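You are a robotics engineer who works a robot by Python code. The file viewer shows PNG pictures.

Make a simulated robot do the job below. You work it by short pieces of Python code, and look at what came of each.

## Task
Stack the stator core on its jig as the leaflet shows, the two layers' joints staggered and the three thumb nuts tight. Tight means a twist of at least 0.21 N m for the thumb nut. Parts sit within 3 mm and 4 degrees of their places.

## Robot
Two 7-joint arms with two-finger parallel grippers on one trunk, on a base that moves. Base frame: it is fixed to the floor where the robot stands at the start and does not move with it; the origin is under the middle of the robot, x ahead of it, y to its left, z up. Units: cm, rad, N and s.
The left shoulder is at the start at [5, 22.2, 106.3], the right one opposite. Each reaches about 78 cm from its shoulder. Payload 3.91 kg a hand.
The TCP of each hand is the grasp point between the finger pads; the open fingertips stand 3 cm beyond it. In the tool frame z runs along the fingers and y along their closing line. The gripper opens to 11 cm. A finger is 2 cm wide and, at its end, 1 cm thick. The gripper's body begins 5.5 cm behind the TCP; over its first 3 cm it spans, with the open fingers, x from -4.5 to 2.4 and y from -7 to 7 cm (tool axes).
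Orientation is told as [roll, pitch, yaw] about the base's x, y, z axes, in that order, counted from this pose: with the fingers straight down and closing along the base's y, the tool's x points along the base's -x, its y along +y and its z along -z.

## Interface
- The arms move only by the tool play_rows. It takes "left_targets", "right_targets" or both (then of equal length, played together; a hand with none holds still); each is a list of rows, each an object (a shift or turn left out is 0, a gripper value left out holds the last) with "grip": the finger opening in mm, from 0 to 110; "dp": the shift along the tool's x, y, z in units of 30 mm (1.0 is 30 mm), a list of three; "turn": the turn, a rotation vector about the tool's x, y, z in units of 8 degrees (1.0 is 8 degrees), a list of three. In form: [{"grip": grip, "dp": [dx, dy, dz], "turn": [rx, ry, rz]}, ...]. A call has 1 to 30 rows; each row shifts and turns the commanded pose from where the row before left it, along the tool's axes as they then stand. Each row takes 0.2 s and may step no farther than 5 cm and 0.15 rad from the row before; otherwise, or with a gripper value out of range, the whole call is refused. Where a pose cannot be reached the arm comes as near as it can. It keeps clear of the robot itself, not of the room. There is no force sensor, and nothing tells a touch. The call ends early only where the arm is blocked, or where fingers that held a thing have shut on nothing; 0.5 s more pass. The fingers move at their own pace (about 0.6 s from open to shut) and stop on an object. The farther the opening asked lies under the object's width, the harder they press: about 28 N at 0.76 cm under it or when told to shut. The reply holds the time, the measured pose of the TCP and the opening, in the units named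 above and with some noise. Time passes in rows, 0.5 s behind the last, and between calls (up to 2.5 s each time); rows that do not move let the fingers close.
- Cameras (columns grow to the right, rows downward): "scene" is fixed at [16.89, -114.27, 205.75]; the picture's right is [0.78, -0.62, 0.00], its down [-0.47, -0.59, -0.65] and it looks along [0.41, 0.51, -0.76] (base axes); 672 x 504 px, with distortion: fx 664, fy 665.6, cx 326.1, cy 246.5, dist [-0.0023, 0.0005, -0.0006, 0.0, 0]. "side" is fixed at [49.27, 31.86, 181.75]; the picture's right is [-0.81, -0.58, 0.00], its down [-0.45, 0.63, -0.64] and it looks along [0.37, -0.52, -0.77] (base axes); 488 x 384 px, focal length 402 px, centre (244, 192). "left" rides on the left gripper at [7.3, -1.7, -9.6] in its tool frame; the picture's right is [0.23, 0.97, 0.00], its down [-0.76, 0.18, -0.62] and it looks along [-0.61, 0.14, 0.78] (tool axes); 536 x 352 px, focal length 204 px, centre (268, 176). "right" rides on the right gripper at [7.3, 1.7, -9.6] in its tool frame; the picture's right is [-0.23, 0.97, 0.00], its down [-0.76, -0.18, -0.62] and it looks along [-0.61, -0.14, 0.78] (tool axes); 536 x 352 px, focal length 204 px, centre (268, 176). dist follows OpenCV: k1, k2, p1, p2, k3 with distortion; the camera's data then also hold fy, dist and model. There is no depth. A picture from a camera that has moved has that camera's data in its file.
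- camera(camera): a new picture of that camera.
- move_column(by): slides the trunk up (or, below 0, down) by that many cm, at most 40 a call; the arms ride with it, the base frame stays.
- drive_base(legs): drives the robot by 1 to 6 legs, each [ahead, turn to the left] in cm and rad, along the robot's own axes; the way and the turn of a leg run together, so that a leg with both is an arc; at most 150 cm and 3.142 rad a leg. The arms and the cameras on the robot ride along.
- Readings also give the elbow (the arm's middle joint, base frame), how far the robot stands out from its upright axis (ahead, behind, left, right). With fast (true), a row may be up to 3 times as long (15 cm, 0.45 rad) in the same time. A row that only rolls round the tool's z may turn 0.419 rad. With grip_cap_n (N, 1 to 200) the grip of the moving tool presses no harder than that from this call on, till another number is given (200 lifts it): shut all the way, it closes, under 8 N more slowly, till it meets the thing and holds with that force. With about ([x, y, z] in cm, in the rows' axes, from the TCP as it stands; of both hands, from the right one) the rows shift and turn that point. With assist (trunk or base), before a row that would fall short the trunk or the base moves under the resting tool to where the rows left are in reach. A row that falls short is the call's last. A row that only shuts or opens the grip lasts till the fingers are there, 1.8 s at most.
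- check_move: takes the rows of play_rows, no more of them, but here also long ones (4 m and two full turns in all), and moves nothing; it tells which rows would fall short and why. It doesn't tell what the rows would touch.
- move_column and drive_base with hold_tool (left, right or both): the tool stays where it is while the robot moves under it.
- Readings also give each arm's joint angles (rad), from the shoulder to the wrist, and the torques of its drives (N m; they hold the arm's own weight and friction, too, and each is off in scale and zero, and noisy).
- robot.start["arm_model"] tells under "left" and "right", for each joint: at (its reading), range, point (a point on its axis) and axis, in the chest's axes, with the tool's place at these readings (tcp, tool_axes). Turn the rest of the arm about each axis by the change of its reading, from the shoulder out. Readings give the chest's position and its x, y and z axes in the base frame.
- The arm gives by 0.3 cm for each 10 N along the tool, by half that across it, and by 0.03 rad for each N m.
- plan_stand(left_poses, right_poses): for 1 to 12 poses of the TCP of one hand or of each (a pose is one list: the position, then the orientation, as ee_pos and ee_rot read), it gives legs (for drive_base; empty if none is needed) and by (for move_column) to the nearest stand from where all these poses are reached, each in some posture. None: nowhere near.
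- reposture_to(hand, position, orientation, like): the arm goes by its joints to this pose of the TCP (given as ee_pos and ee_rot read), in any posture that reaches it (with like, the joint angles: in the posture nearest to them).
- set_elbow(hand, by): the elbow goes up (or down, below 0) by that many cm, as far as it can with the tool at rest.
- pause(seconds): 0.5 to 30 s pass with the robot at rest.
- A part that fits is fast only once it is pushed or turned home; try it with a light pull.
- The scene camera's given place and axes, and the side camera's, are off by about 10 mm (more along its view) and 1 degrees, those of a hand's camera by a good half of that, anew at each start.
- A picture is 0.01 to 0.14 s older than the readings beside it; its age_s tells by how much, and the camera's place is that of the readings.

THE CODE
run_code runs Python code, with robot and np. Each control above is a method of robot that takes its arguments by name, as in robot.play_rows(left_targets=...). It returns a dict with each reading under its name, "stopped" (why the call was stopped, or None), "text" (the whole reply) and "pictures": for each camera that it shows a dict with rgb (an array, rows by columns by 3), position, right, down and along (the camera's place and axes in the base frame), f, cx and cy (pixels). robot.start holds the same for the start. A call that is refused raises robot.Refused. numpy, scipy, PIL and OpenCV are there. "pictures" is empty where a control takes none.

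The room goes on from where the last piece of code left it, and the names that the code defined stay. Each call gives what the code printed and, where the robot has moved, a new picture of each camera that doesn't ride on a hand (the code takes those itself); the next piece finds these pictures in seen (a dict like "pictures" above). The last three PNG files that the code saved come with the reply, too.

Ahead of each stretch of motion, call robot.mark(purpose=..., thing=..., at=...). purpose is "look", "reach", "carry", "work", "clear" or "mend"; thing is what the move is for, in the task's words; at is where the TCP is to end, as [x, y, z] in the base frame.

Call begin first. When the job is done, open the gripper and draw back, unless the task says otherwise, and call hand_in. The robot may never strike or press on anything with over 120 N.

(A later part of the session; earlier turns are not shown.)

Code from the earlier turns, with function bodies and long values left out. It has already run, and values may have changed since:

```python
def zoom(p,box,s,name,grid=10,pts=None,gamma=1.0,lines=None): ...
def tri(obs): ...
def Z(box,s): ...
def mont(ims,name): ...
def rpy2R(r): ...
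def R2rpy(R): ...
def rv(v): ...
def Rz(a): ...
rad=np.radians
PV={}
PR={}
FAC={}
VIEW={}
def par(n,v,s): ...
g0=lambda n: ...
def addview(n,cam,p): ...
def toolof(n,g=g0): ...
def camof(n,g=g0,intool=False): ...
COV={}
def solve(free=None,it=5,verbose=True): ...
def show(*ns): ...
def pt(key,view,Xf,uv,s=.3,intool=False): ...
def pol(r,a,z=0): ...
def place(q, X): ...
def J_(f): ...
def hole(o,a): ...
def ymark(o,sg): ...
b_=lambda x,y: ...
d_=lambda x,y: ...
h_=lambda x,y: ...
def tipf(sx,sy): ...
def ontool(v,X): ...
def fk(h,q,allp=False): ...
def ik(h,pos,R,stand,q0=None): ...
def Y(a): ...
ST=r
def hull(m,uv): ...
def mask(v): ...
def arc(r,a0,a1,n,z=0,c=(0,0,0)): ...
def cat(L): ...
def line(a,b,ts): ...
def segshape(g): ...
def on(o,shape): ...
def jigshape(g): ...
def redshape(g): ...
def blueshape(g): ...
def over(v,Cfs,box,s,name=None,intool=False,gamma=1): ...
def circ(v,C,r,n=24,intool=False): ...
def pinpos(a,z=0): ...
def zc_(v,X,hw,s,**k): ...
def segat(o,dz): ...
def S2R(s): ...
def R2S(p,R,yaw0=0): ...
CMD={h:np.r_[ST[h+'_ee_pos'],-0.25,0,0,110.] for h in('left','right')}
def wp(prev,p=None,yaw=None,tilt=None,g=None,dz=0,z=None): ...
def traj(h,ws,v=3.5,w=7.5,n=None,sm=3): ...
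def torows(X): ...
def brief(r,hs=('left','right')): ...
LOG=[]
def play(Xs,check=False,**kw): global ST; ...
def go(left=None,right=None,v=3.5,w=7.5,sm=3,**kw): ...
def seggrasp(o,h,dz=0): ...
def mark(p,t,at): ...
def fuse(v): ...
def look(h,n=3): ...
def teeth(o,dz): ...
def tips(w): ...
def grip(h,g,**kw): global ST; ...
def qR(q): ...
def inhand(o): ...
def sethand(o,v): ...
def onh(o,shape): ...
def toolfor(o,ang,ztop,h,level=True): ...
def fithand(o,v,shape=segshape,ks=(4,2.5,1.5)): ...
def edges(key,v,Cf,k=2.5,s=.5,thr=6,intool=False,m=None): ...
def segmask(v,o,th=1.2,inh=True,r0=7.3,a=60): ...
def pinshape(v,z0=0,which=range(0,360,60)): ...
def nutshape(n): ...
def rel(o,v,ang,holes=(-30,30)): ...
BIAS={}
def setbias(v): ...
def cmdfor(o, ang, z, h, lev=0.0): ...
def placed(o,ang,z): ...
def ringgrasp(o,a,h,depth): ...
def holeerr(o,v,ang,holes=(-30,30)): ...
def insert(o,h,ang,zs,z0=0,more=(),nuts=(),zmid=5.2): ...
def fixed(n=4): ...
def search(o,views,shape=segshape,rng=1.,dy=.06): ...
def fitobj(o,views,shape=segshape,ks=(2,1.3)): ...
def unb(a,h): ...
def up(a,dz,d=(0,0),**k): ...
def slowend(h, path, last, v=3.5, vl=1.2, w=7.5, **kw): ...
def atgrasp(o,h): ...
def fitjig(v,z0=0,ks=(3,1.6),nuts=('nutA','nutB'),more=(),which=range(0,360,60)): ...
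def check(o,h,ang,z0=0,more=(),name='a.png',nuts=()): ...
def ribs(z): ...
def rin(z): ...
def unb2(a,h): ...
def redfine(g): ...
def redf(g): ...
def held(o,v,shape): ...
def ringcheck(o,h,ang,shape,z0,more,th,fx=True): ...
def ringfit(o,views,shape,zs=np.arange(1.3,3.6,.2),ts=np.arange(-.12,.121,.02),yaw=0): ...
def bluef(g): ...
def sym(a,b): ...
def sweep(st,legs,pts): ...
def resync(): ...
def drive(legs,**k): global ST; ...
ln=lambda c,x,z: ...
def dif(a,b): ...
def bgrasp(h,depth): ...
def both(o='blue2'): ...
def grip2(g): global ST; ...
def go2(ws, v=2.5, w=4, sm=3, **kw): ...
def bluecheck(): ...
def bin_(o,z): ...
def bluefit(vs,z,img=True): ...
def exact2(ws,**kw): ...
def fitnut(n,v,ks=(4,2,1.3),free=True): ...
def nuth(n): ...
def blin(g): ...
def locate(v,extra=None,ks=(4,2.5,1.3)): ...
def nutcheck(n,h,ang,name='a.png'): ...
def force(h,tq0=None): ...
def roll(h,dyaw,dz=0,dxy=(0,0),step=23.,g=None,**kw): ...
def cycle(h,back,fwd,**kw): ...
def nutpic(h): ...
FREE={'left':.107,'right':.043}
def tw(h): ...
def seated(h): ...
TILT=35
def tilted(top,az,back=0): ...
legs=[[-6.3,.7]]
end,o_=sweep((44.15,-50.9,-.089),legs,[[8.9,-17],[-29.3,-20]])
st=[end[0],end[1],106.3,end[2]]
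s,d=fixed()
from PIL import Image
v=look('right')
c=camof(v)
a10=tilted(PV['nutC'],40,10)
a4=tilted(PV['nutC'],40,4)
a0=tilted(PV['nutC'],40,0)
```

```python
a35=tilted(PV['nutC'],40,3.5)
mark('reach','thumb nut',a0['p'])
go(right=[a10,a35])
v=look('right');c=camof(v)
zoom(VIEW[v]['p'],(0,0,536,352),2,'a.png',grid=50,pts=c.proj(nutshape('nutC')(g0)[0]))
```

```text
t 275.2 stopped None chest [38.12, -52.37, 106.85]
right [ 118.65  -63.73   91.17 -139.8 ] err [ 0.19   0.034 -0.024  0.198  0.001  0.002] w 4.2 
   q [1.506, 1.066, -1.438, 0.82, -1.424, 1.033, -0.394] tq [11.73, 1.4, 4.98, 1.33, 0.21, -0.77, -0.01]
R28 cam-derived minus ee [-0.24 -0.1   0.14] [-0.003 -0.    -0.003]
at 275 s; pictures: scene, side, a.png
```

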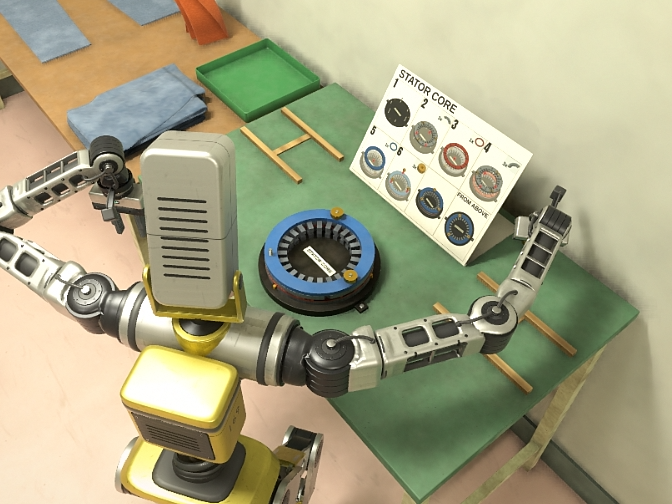

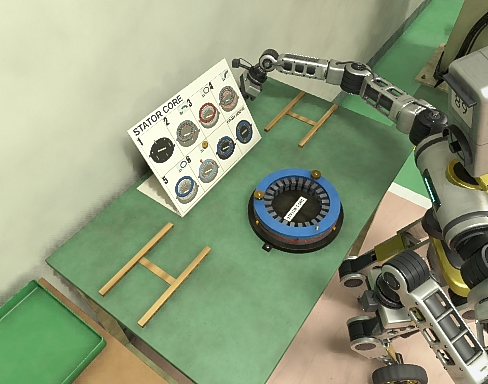

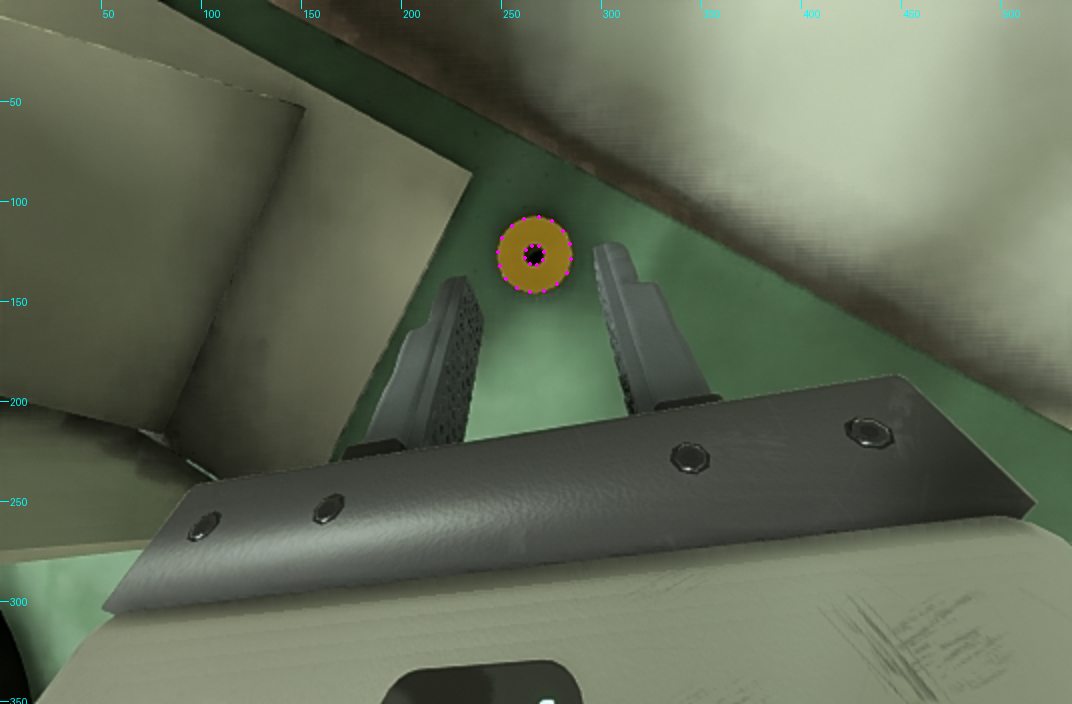

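```python
fitnut('nutC',v);setbias(v);print(BIAS['right'].round(3))
over(v,[nutshape('nutC')],(210,80,330,170),8,'a.png')
a0=tilted(PV['nutC'],40,0);print(a0)
# lowest fingertip corner
t=rad(TILT);print('tip low corner z',PV['nutC'][2]-.66-1*np.sin(t))
print({k:PV[k] for k in PV if k.startswith('h_nut')},FREE)
```

```text
nutC [120.931 -61.689  86.535] in tool [-0.069 -0.06   5.668] 24
[ 0.069 -0.02   0.029  0.131 -0.001  0.001]
{'p': array([119.995, -62.473,  88.333]), 'yaw': -140, 'tilt': array([ 0.393, -0.468])}
tip low corner z 85.30182443169181
{'h_nutA': array([ 0.025, -0.009,  2.154]), 'h_nutB': array([ 0.099, -0.032,  2.107])} {'left': 0.107, 'right': 0.043}
at 275 s; pictures: a.png
```

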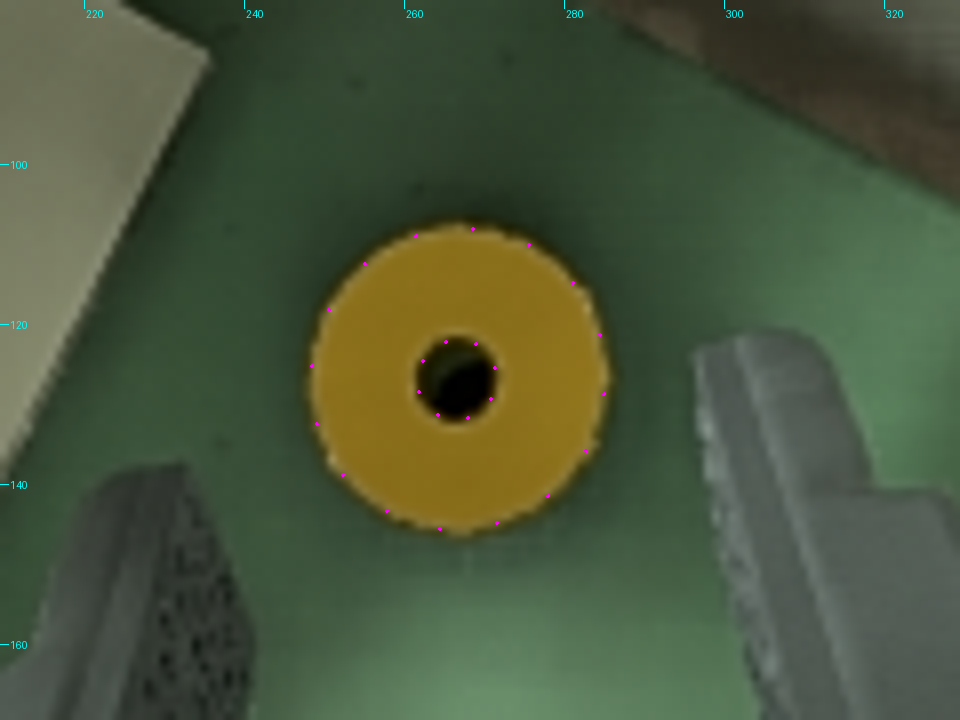

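```python
par('nutT',PV['nutC'],3)
for k in (2,1.3):
    m=edges(v+'nutTe',v,nutshape('nutT'),k);solve(['nutT'],it=3,verbose=False)
t_,R_=toolof(v);print(PV['nutT'],COV['nutT'],R_.T@(PV['nutT']-t_),FAC[v+'nutTe'](g0).round(1),FAC[v+'nutCe'](g0).round(1))
del FAC[v+'nutTe']
print(t_,PV['v_'+v],PR['nutC'])
```

```text
[120.925 -61.707  86.641] [0.015 0.025 0.114] [-0.022 -0.05   5.572] [ 0.   0.8 -0.2  0.2 -0.2  0.1  0.3 -0.3  0.1  0.1  0.4  0.2 -1.   0.2  0.   0.  -0.6 -0.8 -0.6 -0.6 -0.5 -0.8 -0.6 -0.4] [-0.2  0.4 -0.4 -0.  -0.6 -0.2  0.2 -0.6 -0.2  0.   0.  -0.2 -1.2  0.  -0.2 -0.2 -0.6 -1.  -0.6 -0.8 -0.4 -0.8 -0.6 -0.4]
[118.529 -63.783  91.224] [ 0.118  0.048 -0.084  0.001  0.     0.002] (array([120.935, -61.642,  86.53 ]), array([1.  , 1.  , 0.03]))
at 275 s; pictures: none, as the robot has not moved
```

```python
go(right=[up(unb2(a0,'right'),.05)],v=1.3)
w=grip('right',0,grip_cap_n=18);print(w)
v=look('right');c=camof(v)
over(v,[nutshape('nutC')],(200,70,340,200),7,'a.png')
```

```text
t 276.5 stopped None chest [38.13, -52.36, 106.85]
right [ 119.85  -62.22   88.33 -139.8 ] err [-0.077  0.234 -0.023  0.329  0.001  0.002] w 4.2 
   q [1.45, 0.969, -1.424, 0.674, -1.391, 0.988, -0.469] tq [12.61, 2.32, 4.17, 1.27, 0.23, -0.77, 0.02]
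t 277.5 stopped None chest [38.13, -52.36, 106.85]
right [ 119.85  -62.21   88.34 -139.84] err [-0.077  0.244 -0.013  0.293 -0.001  0.001] w 2.92 
   q [1.45, 0.969, -1.424, 0.675, -1.391, 0.988, -0.468] tq [12.97, 2.44, 3.95, 1.24, 0.16, -0.68, 0.03]
2.92
R29 cam-derived minus ee [-0.07 -0.15 -0.08] [-0.002  0.002 -0.   ]
at 278 s; pictures: scene, side, a.png
```

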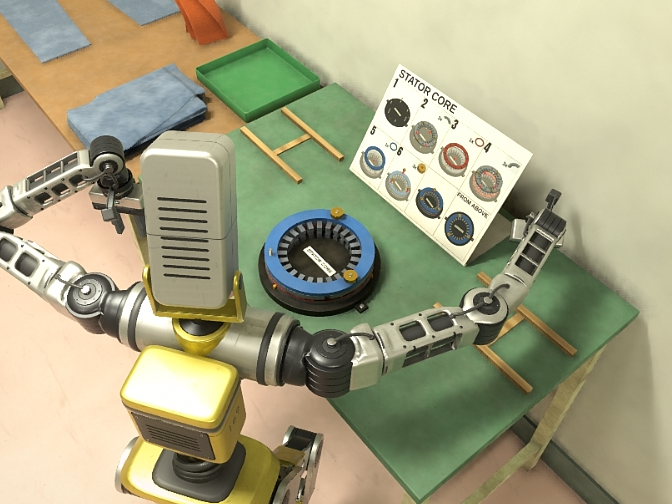

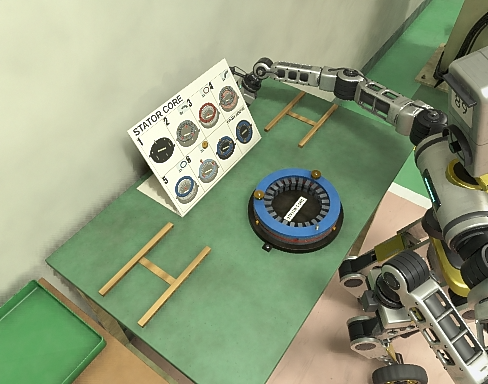

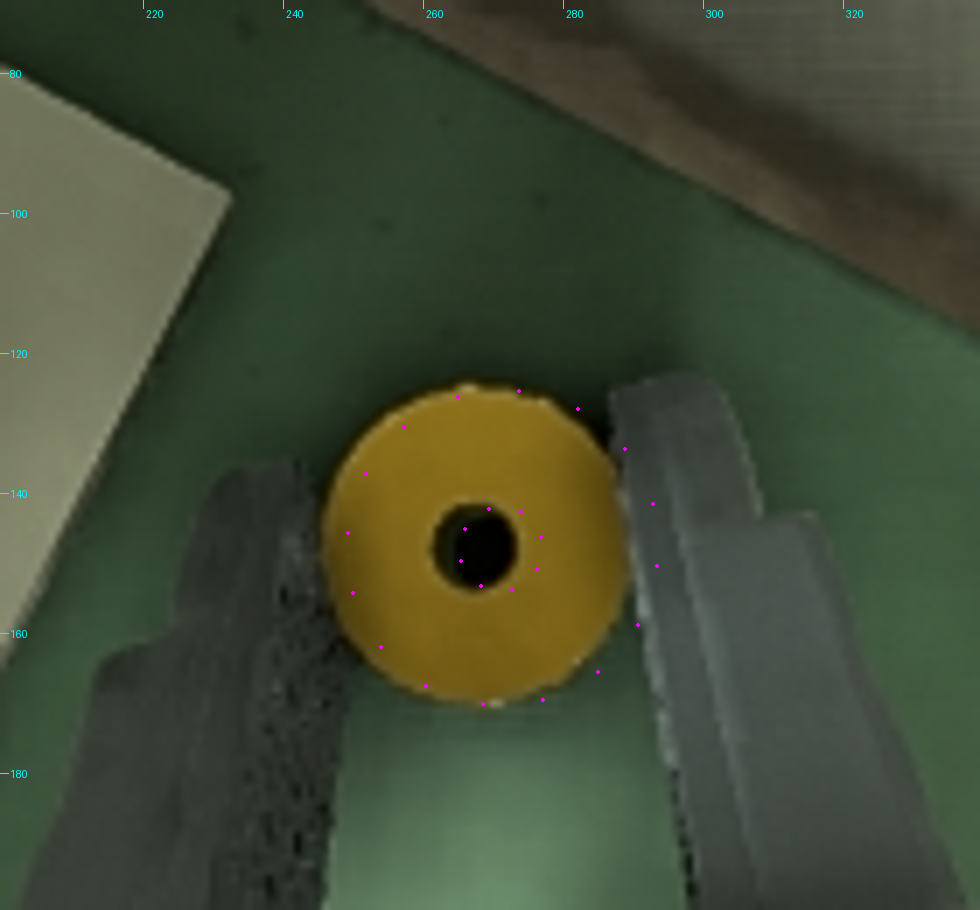

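```python
t_,R_=toolof(v);RN=R_.T.copy()   # base axes in tool frame at the grasp
def nuth(n):
    def f(g):
        P,Q=cat([arc(g('nutd')[0],0,350,36),arc(g('nutd')[1],0,330,12)])
        M=RN if (n=='nutC' and TILTED[0]) else np.eye(3)
        return P@M.T+g('h_'+n),Q@M.T+g('h_'+n)
    return f
TILTED=[True]
h0=R_.T@(PV['nutC']-t_);h0[1]=0;print(h0)
par('h_nutC',h0,[.3,.3,.1])
for k in(4,2,1.3): m=edges(v+'nutCh',v,nuth('nutC'),k,intool=True);solve(['h_nutC'],it=2,verbose=False)
print(PV['h_nutC'],m)
over(v,[nuth('nutC')],(200,70,340,200),7,'a.png',intool=True)
for az in(90,100,110):
    b=tilted(pinpos(240,8.2),az);t=rad(TILT)
    def tl(az): return np.cross([0,0,1],-pol(1,az))[:2]*t
    path=[up(tilted(PV['nutC'],40,3),.8),tilted(PV['nutC'],40,10),dict(p=np.array([98,-64,100.]),yaw=55-180,tilt=tl(55)),dict(p=np.array([82,-47,100.]),yaw=(55+az)/2-180,tilt=tl((55+az)/2)),up(b,2.2)]
    print(az,b);slowend('right',path,[b],check=True)
```

```text
[0.007 0.    2.155]
[0.084 0.024 2.15 ] 34
90 {'p': array([ 67.978, -31.671,  96.966]), 'yaw': -90, 'tilt': array([ 0.611, -0.   ])}
25 every row is in reach
100 {'p': array([ 68.19 , -31.653,  96.966]), 'yaw': -80, 'tilt': array([0.602, 0.106])}
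25 every row is in reach
110 {'p': array([ 68.395, -31.598,  96.966]), 'yaw': -70, 'tilt': array([0.574, 0.209])}
25 every row is in reach
at 278 s; pictures: scene, side, a.png
```

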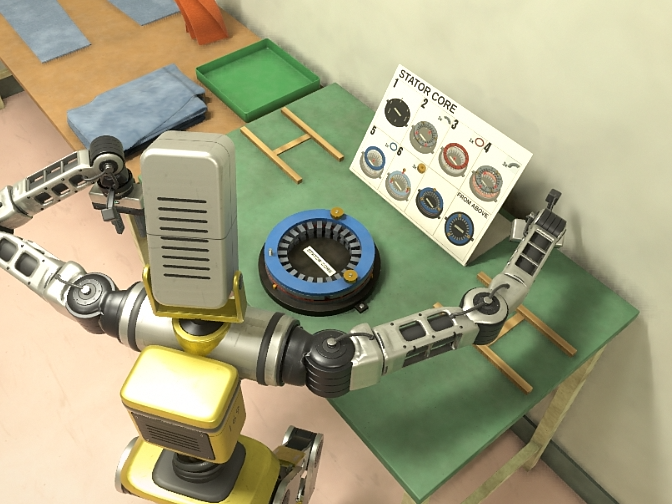

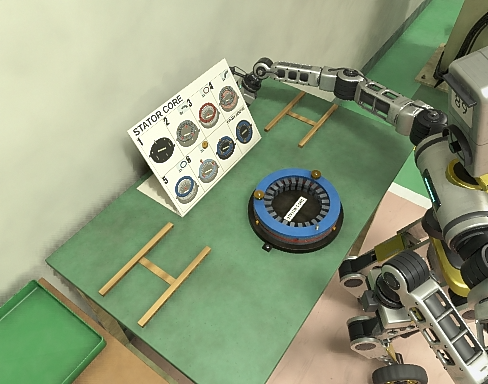

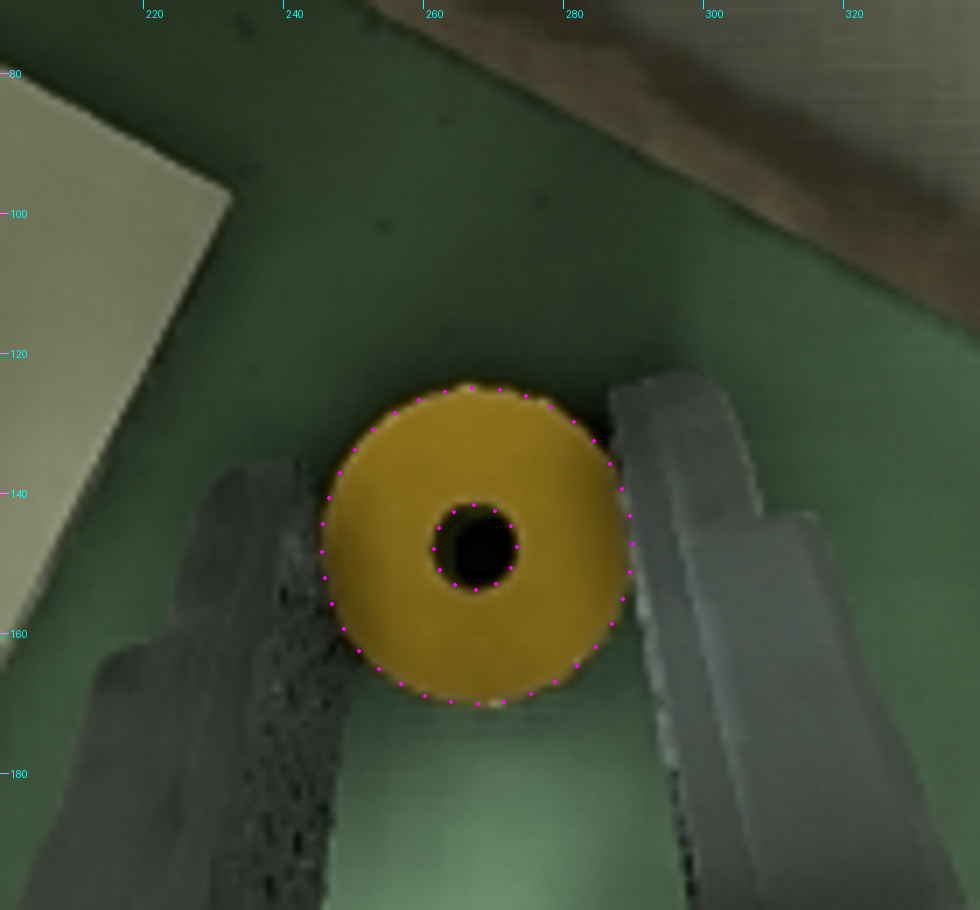

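```python
az=100;b=tilted(pinpos(240,8.2),az);b['p']=b['p']-.07*pol(1,az)
path=[up(tilted(PV['nutC'],40,2),.8),tilted(PV['nutC'],40,10),dict(p=np.array([98,-64,100.]),yaw=55-180,tilt=tl(55)),dict(p=np.array([82,-47,100.]),yaw=(55+az)/2-180,tilt=tl((55+az)/2)),up(b,2.2)]
mark('carry','thumb nut',b['p']-[0,0,2.1])
slowend('right',path,[b])
e=nutcheck('nutC','right',240)
```

```text
t 282.8 stopped None chest [38.16, -52.37, 106.6]
right [ 68.14 -31.63  96.69 -79.85] err [-0.062  0.092 -0.276  0.151 -0.001 -0.   ] w 2.92 
   q [1.677, 0.651, -1.463, 2.206, -1.672, 1.11, 0.483] tq [10.79, 0.51, 5.93, 0.12, -0.37, -0.77, 0.08]
R30 cam-derived minus ee [-0.12 -0.05  0.07] [-0.001 -0.001  0.   ]
located [83, 14, 6, 1, 40] true-cmd [-0.131  0.101 -0.245  0.208 -0.001  0.   ]
nut in tool [0.123 0.036 2.106] nut top - stud foot [-0.099  0.123  8.096]
at 283 s; pictures: scene, side, a.png
```

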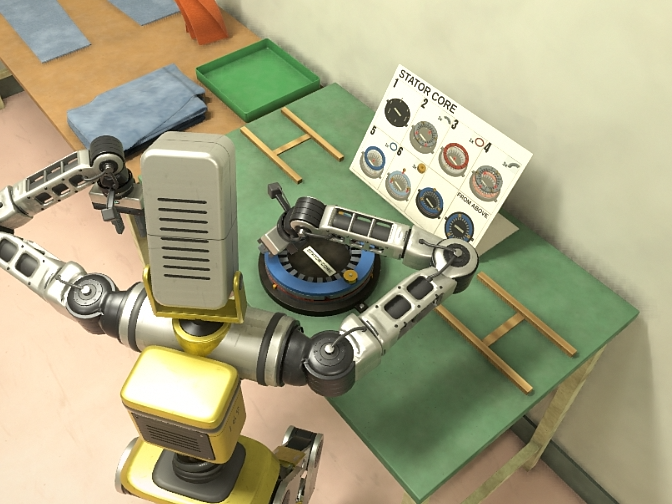

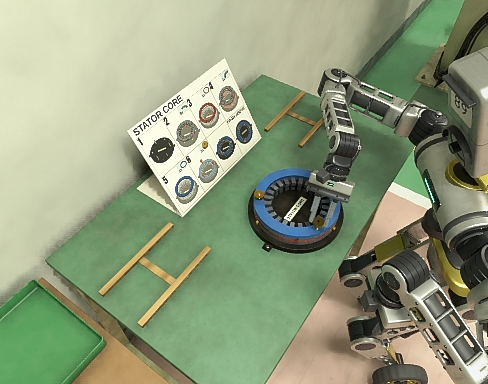

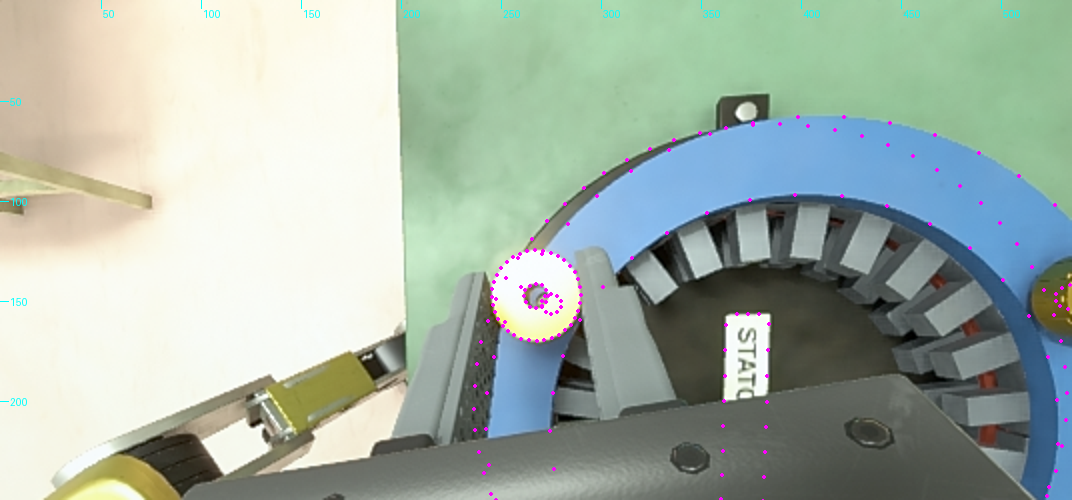

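```python
v='R30';c=camof(v);t_,R_=toolof(v)
top=t_+R_@np.array([0.084,0.03,2.15]);print(top-pinpos(240))
pts=np.vstack([c.proj(pinpos(240,6.0)+pol(.3,np.arange(0,360,30))),c.proj(top+[0,0,-1.5]+pol(.4,np.arange(0,360,10)))])
i1=zoom(VIEW[v]['p'],(240,120,295,175),12,None,pts=pts);i2=zoom(VIEW[v]['p'],(240,120,295,175),12,None);mont([i1,i2],'a.png')
```

```text
[-0.104  0.115  8.038]
at 283 s; pictures: a.png
```

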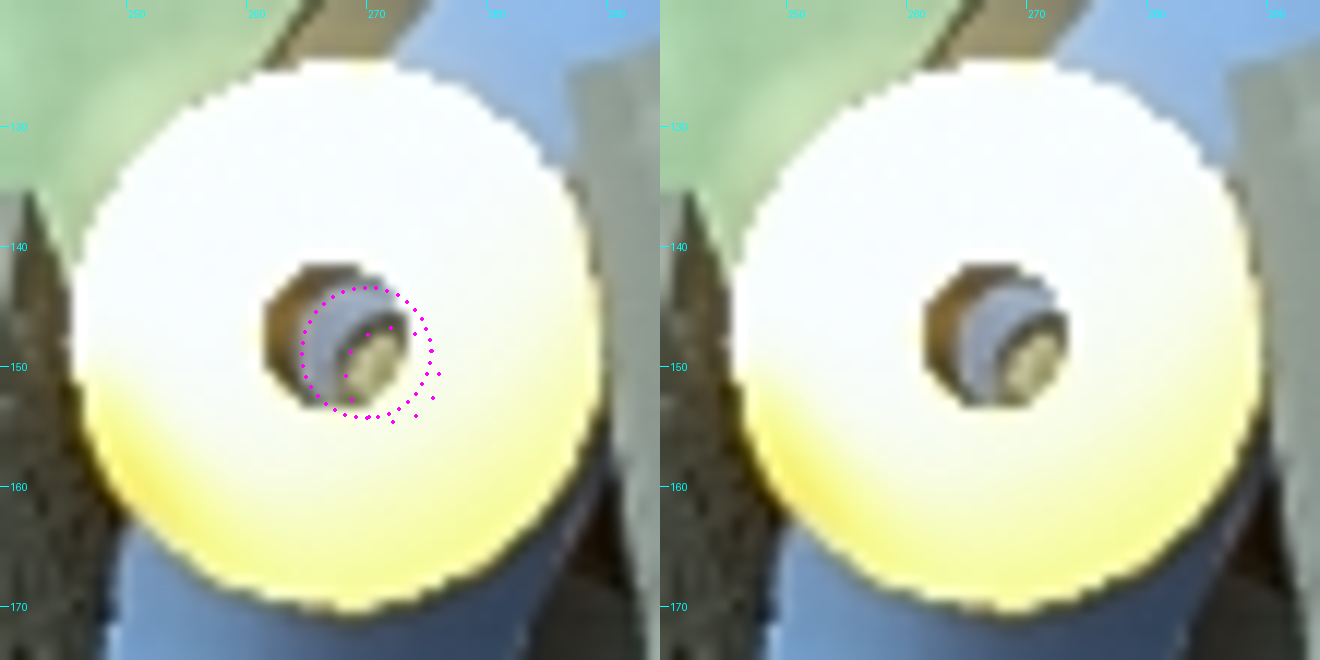

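```python
PV['h_nutC']=np.array([0.084,0.03,2.15]);par('h_nutC',PV['h_nutC'],[.1,.1,.1])
tq0=list(ST['right_joint torques']);c0=CMD['right'].copy()
p1=c0[:3]+[.10,-.115,-.35]
X=np.array([c0,wp(c0,p=p1),wp(c0,p=p1-[0,0,.4]),wp(c0,p=p1-[0,0,.85]),wp(c0,p=p1-[0,0,1.25]),wp(c0,p=p1-[0,0,1.52])])
play({'right':X});print(force('right',tq0))
e=nutcheck('nutC','right',240)
zoom(VIEW['R31']['p'],(230,110,305,185),10,'b.png')
```

```text
t 284.1 stopped None chest [38.16, -52.37, 106.6]
right [ 68.22 -31.8   95.01 -79.77] err [-0.082  0.037 -0.086  0.229 -0.001 -0.001] w 2.92 
   q [1.639, 0.661, -1.489, 2.22, -1.73, 1.086, 0.487] tq [9.86, 0.92, 5.3, 0.49, -0.14, -0.54, 0.07]
[-1.1 -1.9 -1.7]
R31 cam-derived minus ee [-0.08  0.06  0.02] [ 0.    -0.     0.001]
located [66, 13, 8, 3, 40] true-cmd [-0.097  0.066 -0.124  0.264 -0.    -0.   ]
nut in tool [0.149 0.033 2.118] nut top - stud foot [0.028 0.002 6.353]
at 284 s; pictures: scene, side, a.png, b.png
```

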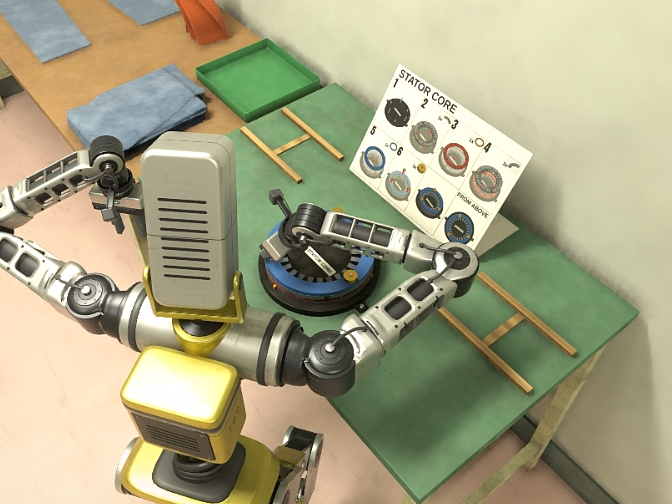

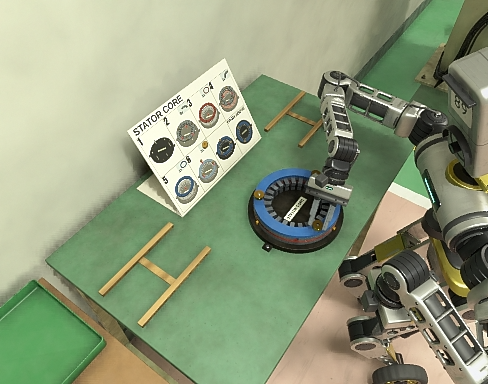

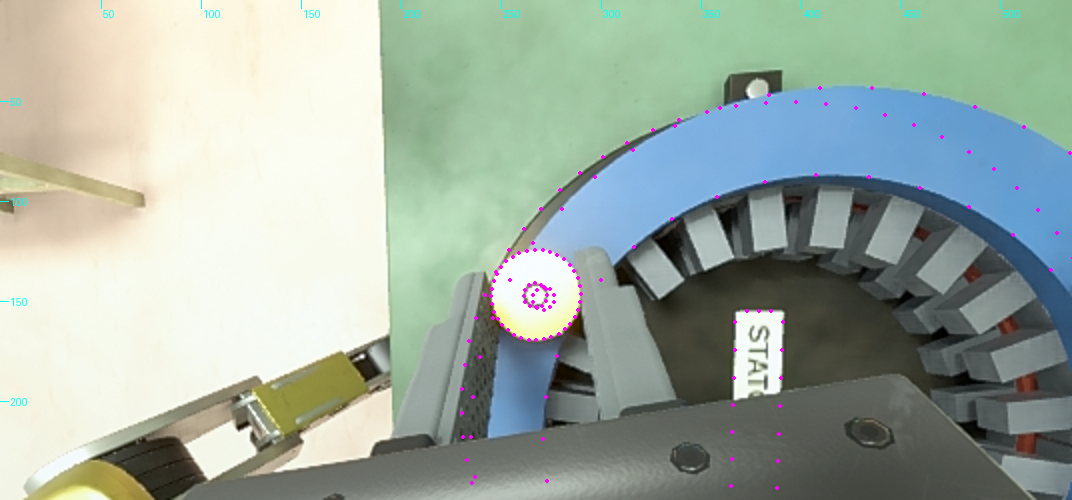

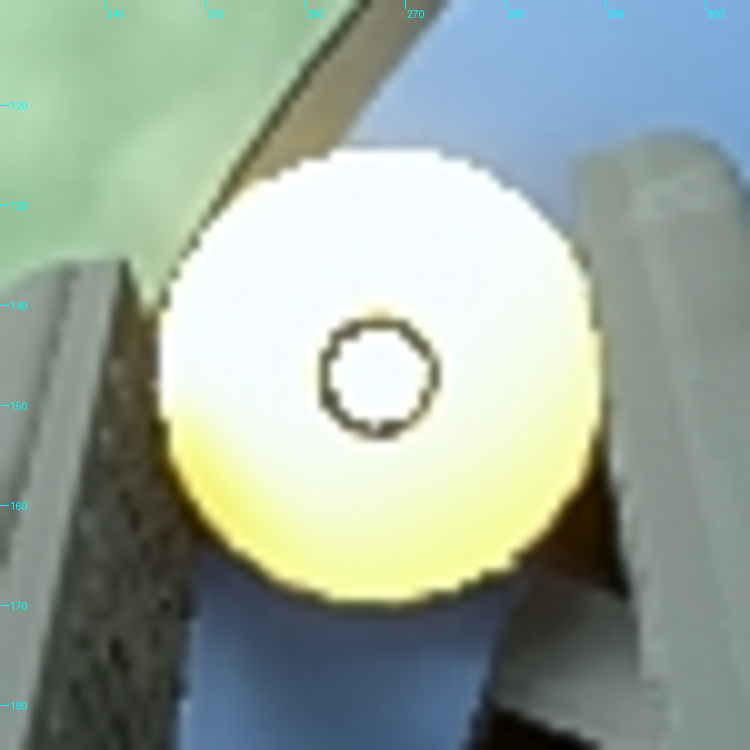

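```python
am=robot.start['arm_model']['right'];print(am.keys() if isinstance(am,dict) else am)
try: print([j['range'] for j in am['joints']])
except Exception as ex: print(am)
c0=CMD['right'].copy();pv=pinpos(240,8.15)-[-.08,.05,-.1]
X=[c0,wp(c0,dz=-.14)];X.append(wp(X[-1],g=40));cs=X[-1];ce=wp(cs,p=pv,tilt=[0,0],yaw=cs[3]+20)
for i in range(1,6): X.append(cs+(ce-cs)*i/5)
for i in range(7): X.append(wp(X[-1],yaw=X[-1][3]+160/7))
XR=np.array(X);play({'right':XR},check=True)
for c_,r_ in LOG[-22:]: print(r_['t'],c_['left'].round(2),r_['left_grip_width'],r_['left_joint angles'][6],r_['left_joint torques'][6],r_['left_ee_pos'])
```

```text
dict_keys(['at', 'range', 'point', 'axis', 'slides', 'tcp', 'tool_axes'])
{'at': [1.92929, 0.55868, -1.36432, 1.37113, -1.32802, 2.00992, -2.2417], 'range': [[-1.15192, 2.96706], [-0.40143, 2.56563], [-2.56563, 2.56563], [0.03491, 2.51327], [-2.86234, 2.86234], [-2.00713, 2.00713], [-3.00197, 3.00197]], 'point': [[5.0, -15.78, 0.0], [5.0, -22.22, 0.0], [12.09, -26.96, 2.66], [29.46, -36.34, 9.6], [36.04, -31.18, 13.96], [47.07, -17.3, 22.29], [47.07, -17.3, 16.79]], 'axis': [[0.0, -1.0, 0.0], [0.3509, 0.0, -0.9364], [0.7941, -0.53, 0.2976], [-0.4452, -0.1738, 0.8784], [0.5631, 0.7084, 0.4255], [-0.7828, 0.6223, 0.0001], [0.0002, 0.0004, -1.0]], 'slides': [False, False, False, False, False, False, False], 'tcp': [47.07, -17.3, 3.29], 'tool_axes': [[-1.0, 0.0007, -0.0002], [0.0007, 1.0, 0.0004], [0.0002, 0.0004, -1.0]]}
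14 every row is in reach
215.7 [ 87.15 -30.54  94.76 152.     0.     0.     0.  ] 2.75 0.538 -0.24 [87.19, -30.58, 94.88]
216.2 [ 87.15 -30.54  94.76 148.     0.     0.     0.  ] 2.75 0.478 -0.41 [87.17, -30.57, 94.88]
216.8 [ 87.15 -30.54  94.76 144.     0.     0.     0.  ] 2.75 0.408 -0.42 [87.17, -30.58, 94.87]
220.8 [ 98.96 -29.44  90.28 246.     0.     0.    42.  ] 4.23 1.85 0.12 [98.81, -29.4, 90.38]
221.8 [ 99.05 -29.62  88.39 245.48   0.     0.    42.  ] 4.23 1.847 0.09 [98.81, -29.52, 88.39]
225.5 [ 94.85 -36.9   90.4  199.57   0.     0.    42.  ] 4.18 1.3 0.14 [94.63, -37.05, 90.28]
226.6 [ 94.88 -36.71  88.49 199.69   0.     0.    42.  ] 4.18 1.3 0.13 [94.63, -36.69, 88.56]
230.6 [ 77.38 -47.02  96.97 244.     0.     0.     0.  ] 2.74 2.683 0.13 [77.26, -47.05, 97.21]
232.0 [ 77.42 -46.86  95.57 254.     0.     0.     0.  ] 2.74 2.855 0.09 [77.39, -46.8, 95.64]
232.8 [ 77.42 -46.86  94.78 254.     0.     0.     0.  ] 2.74 2.861 0.18 [77.29, -46.98, 95.16]
236.2 [ 77.42 -46.86  94.78 -72.     0.     0.     0.  ] 2.74 -2.697 0.04 [77.38, -46.97, 95.16]
243.7 [ 77.42 -46.86  94.78 -72.     0.     0.     0.  ] 2.74 -2.702 0.04 [77.43, -47.03, 94.8]
251.8 [ 77.42 -46.86  94.78 -72.     0.     0.     0.  ] 2.74 -2.697 0.17 [77.34, -47.03, 94.69]
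259.5 [ 77.42 -46.86  94.78 -72.     0.     0.     0.  ] 2.74 -2.695 -0.18 [77.42, -46.94, 94.81]
260.1 [ 77.42 -46.86  94.78 -77.     0.     0.     0.  ] 2.72 -2.779 -0.22 [77.42, -46.94, 94.81]
260.7 [ 77.42 -46.86  94.78 -82.     0.     0.     0.  ] 2.72 -2.861 -0.29 [77.42, -46.94, 94.8]
261.3 [ 77.42 -46.86  94.78 -87.     0.     0.     0.  ] 2.72 -2.946 -0.37 [77.42, -46.93, 94.81]
265.5 [ 76. -24. 101.   0.   0.   0.  42.] 4.2 -2.049 0.14 [75.73, -24.13, 100.98]
275.2 [ 45.08 -11.58 100.85  40.39   0.     0.    42.  ] 4.2 -2.051 0.07 [45.08, -11.58, 100.86]
276.5 [ 45.08 -11.58 100.85  40.39   0.     0.    42.  ] 4.2 -2.051 0.09 [45.08, -11.57, 100.85]
282.8 [ 45.08 -11.58 100.85  40.39   0.     0.    42.  ] 4.2 -2.049 0.07 [45.09, -11.57, 100.86]
284.1 [ 45.08 -11.58 100.85  40.39   0.     0.    42.  ] 4.2 -2.049 0.08 [45.08, -11.57, 100.86]
at 284 s; pictures: scene, side
```

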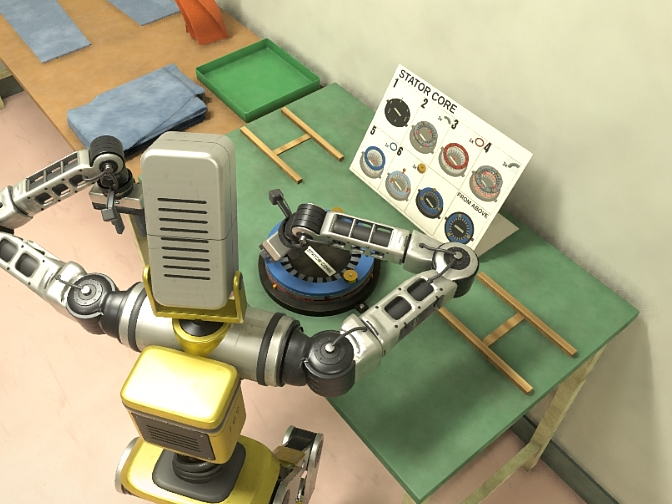

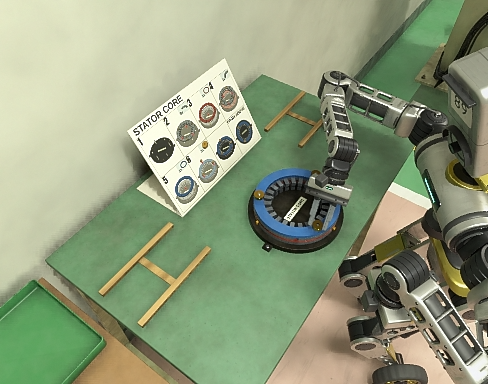

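```python
mark('work','thumb nut',pv)
play({'right':XR})
v=look('right');t_,R_=locate(v);print('tcp - stud foot',(t_-pinpos(240)).round(3))
for k in [k for k in FAC if 'nutC' in k]: del FAC[k]
par('nutC2',pinpos(240,6.17),[.1,.1,.3]);fitnut('nutC2',v);print(PV['nutC2']-pinpos(240))
c=camof(v);zoom(VIEW[v]['p'],(0,0,536,250),2,'a.png',pts=np.vstack([c.proj(nutshape('nutC2')(g0)[0]),c.proj(on('Pblue',blueshape)(g0)[0])]),grid=50,gamma=.8)
```

```text
t 287.5 stopped None chest [38.16, -52.37, 106.63]
right [ 67.97 -30.51  95.01 100.55] err [-0.088 -0.009 -0.208  0.554 -0.005 -0.002] w 4.0 
   q [1.672, 0.246, -1.433, 1.77, -1.438, 1.714, -2.744] tq [12.77, 1.68, 5.95, 0.63, -0.02, -0.07, 0.08]
R32 cam-derived minus ee [-0.11 -0.08  0.11] [0.002 0.004 0.001]
located [63, 21, 20, 0, 36] true-cmd [-0.046  0.022 -0.122  0.612 -0.003 -0.001]
tcp - stud foot [ 0.034 -0.028  8.128]
nutC2 [ 67.978 -30.451  93.138] in tool [-0.04   0.028  1.958] 0
[0.   0.   6.17]
at 287 s; pictures: scene, side, a.png
```

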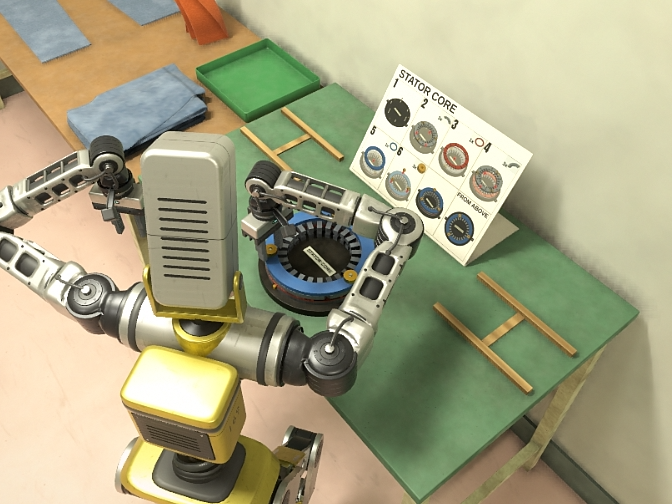

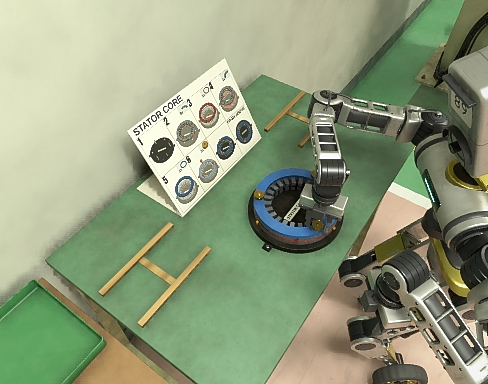

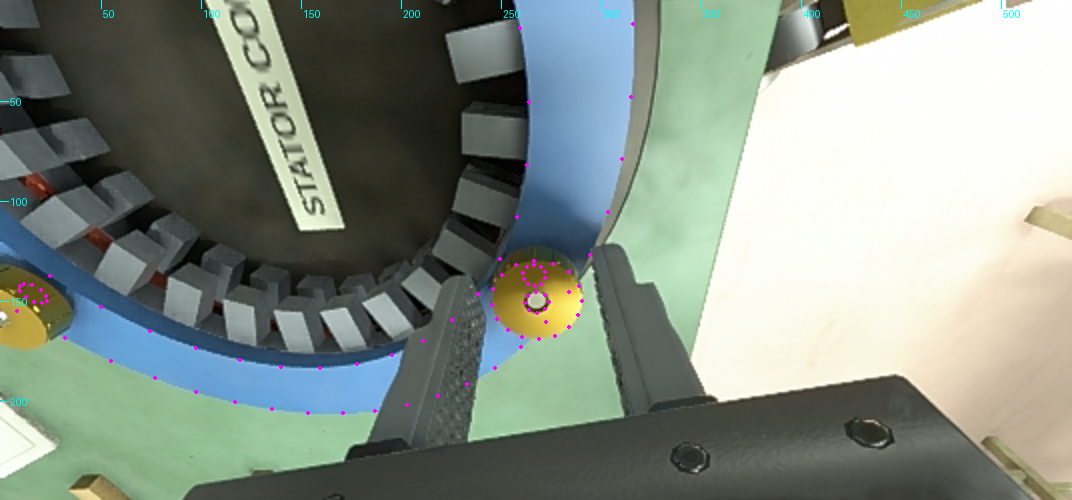

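```python
TILTED[0]=False
c0=CMD['right'].copy();X=[c0,wp(c0,g=0)];X.append(wp(X[-1],dz=-.28,yaw=X[-1][3]-6))
for i in range(13): X.append(wp(X[-1],yaw=X[-1][3]-309/13))
mark('work','thumb nut',X[-1][:3])
play({'right':np.array(X)});print('tw',tw('right'))
par('h_nutC',[0,0,1.95],[.2,.2,.3]);e=nutcheck('nutC','right',240)
```

```text
t 291.4 stopped None chest [38.13, -52.31, 106.65]
right [  67.95  -30.44   94.91 -214.87] err [-0.108  0.061 -0.028  0.13   0.005 -0.003] w 2.72 
   q [1.993, 0.236, -1.782, 1.778, -1.19, 1.389, 2.683] tq [10.85, 1.97, 4.18, -0.1, 0.42, 0.47, 0.09]
tw 0.05
R33 cam-derived minus ee [-0.05 -0.08  0.1 ] [ 0.    -0.     0.001]
located [70, 5, 27, 0, 19] true-cmd [-0.129  0.069 -0.046  0.258  0.005 -0.003]
nut in tool [0.116 0.036 1.722] nut top - stud foot [ 0.031 -0.067  6.201]
at 291 s; pictures: scene, side, a.png
```

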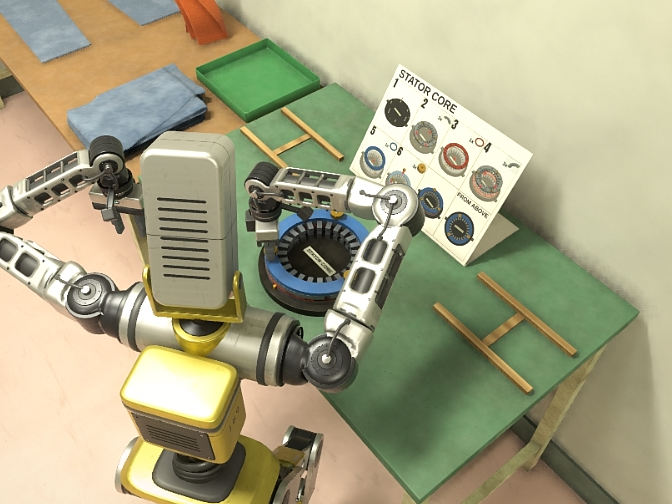

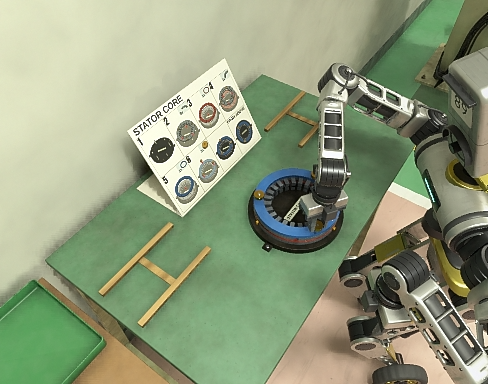

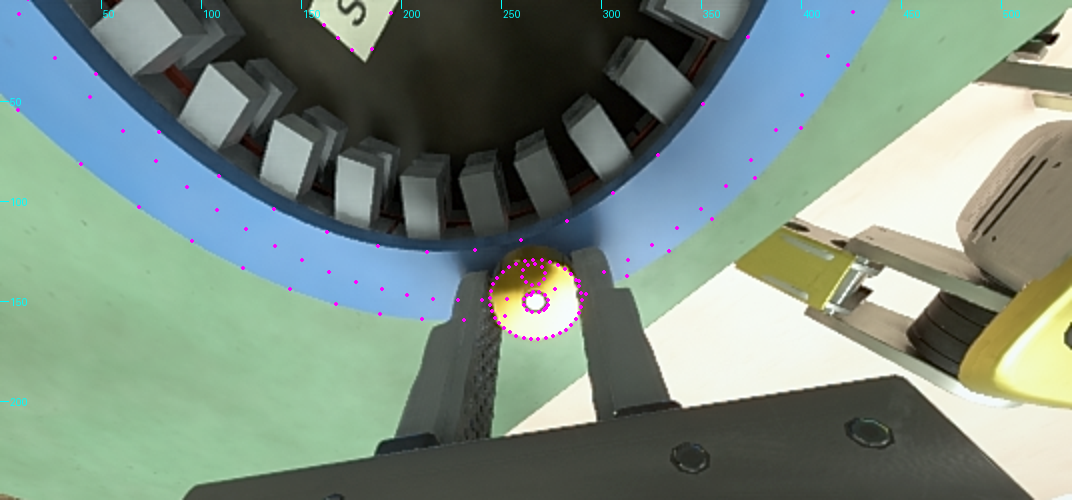

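```python
for i in range(2):
    cycle('right',315,315);print('tw',tw('right'))
    e=nutcheck('nutC','right',240)
    if seated('right'): break
ks=[k for k in VIEW if k.startswith('R')][-3:]
mont([zoom(VIEW[k]['p'],(235,110,300,180),7,None) for k in ks],'b.png')
```

```text
t 298.9 stopped None chest [38.16, -52.31, 106.68]
right [  68.    -30.47   94.79 -214.98] err [-0.058  0.031 -0.148  0.016 -0.001 -0.004] w 2.72 
   q [1.986, 0.236, -1.78, 1.777, -1.196, 1.396, 2.686] tq [12.63, 1.79, 5.79, 0.03, 0.5, 0.09, 0.1]
tw 0.06
R34 cam-derived minus ee [-0.19 -0.11 -0.05] [0.    0.    0.003]
located [70, 5, 23, 0, 19] true-cmd [-0.057  0.039 -0.167  0.217 -0.001 -0.004]
nut in tool [0.035 0.027 1.703] nut top - stud foot [ 0.043 -0.054  6.101]
t 306.4 stopped None chest [38.18, -52.34, 106.7]
right [  68.03  -30.47   94.72 -215.16] err [-0.028  0.031 -0.218 -0.156 -0.    -0.002] w 2.72 
   q [1.97, 0.239, -1.766, 1.778, -1.21, 1.408, 2.695] tq [12.37, 1.63, 6.71, -0.2, 0.66, -0.65, 0.11]
tw 0.07
R35 cam-derived minus ee [-0.09 -0.1  -0.02] [ 0.002 -0.002  0.001]
located [70, 5, 24, 0, 19] true-cmd [ 0.015 -0.013 -0.197  0.019  0.001 -0.004]
nut in tool [-0.024  0.027  1.761] nut top - stud foot [ 0.068 -0.07   6.011]
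at 306 s; pictures: scene, side, a.png, b.png
```

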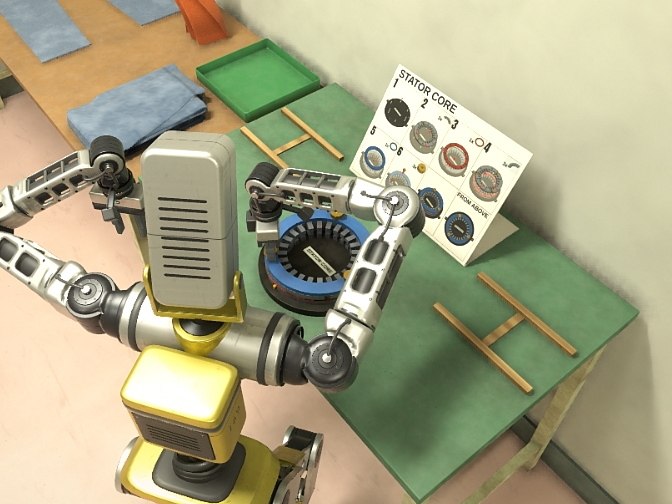

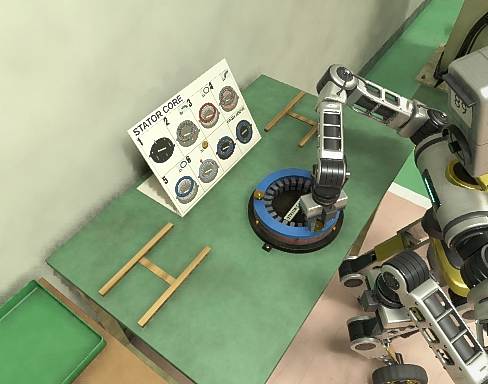

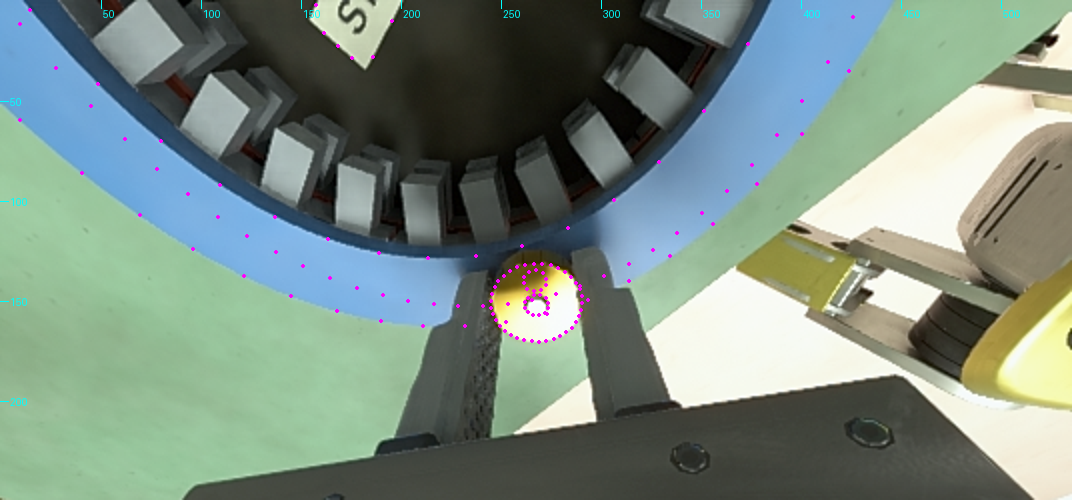

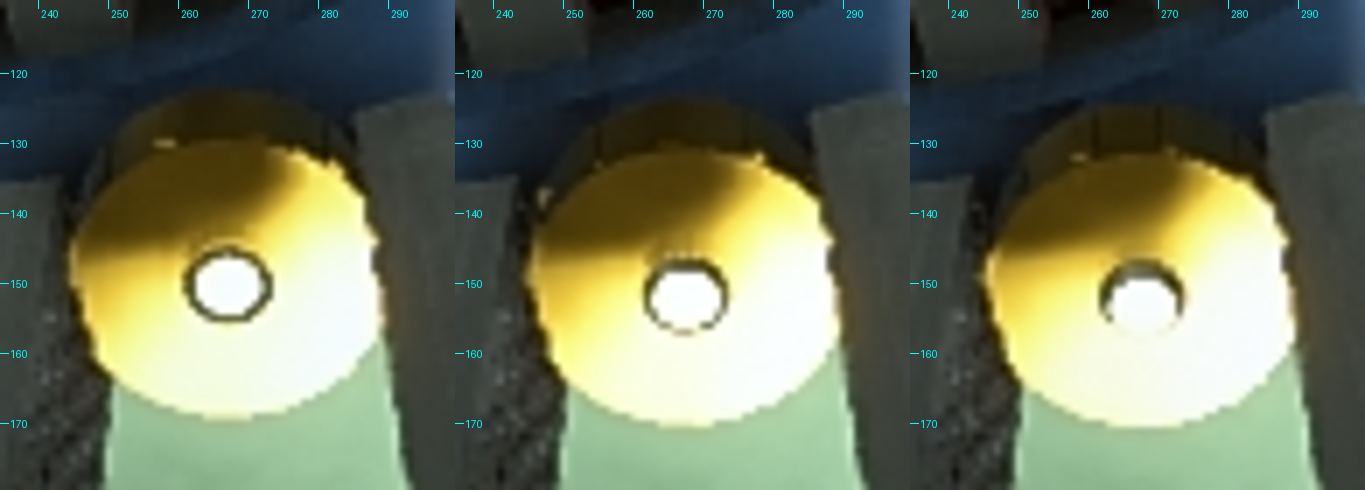

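```python
cycle('right',315,315);print('tw',tw('right'))
e=nutcheck('nutC','right',240)
```

```text
t 314.0 stopped None chest [38.16, -52.32, 106.69]
right [  68.01  -30.55   94.72 -214.93] err [-0.048 -0.049 -0.218  0.073 -0.003 -0.003] w 2.72 
   q [1.974, 0.237, -1.768, 1.775, -1.204, 1.407, 2.69] tq [12.51, 2.24, 6.02, -0.05, 0.63, 0.0, 0.13]
tw 0.09
R36 cam-derived minus ee [-0.03 -0.01 -0.02] [ 0.003 -0.002  0.   ]
located [71, 5, 27, 0, 19] true-cmd [-0.071  0.046 -0.169  0.233 -0.001 -0.004]
nut in tool [0.049 0.028 1.93 ] nut top - stud foot [ 0.041 -0.057  5.871]
at 314 s; pictures: scene, side, a.png
```

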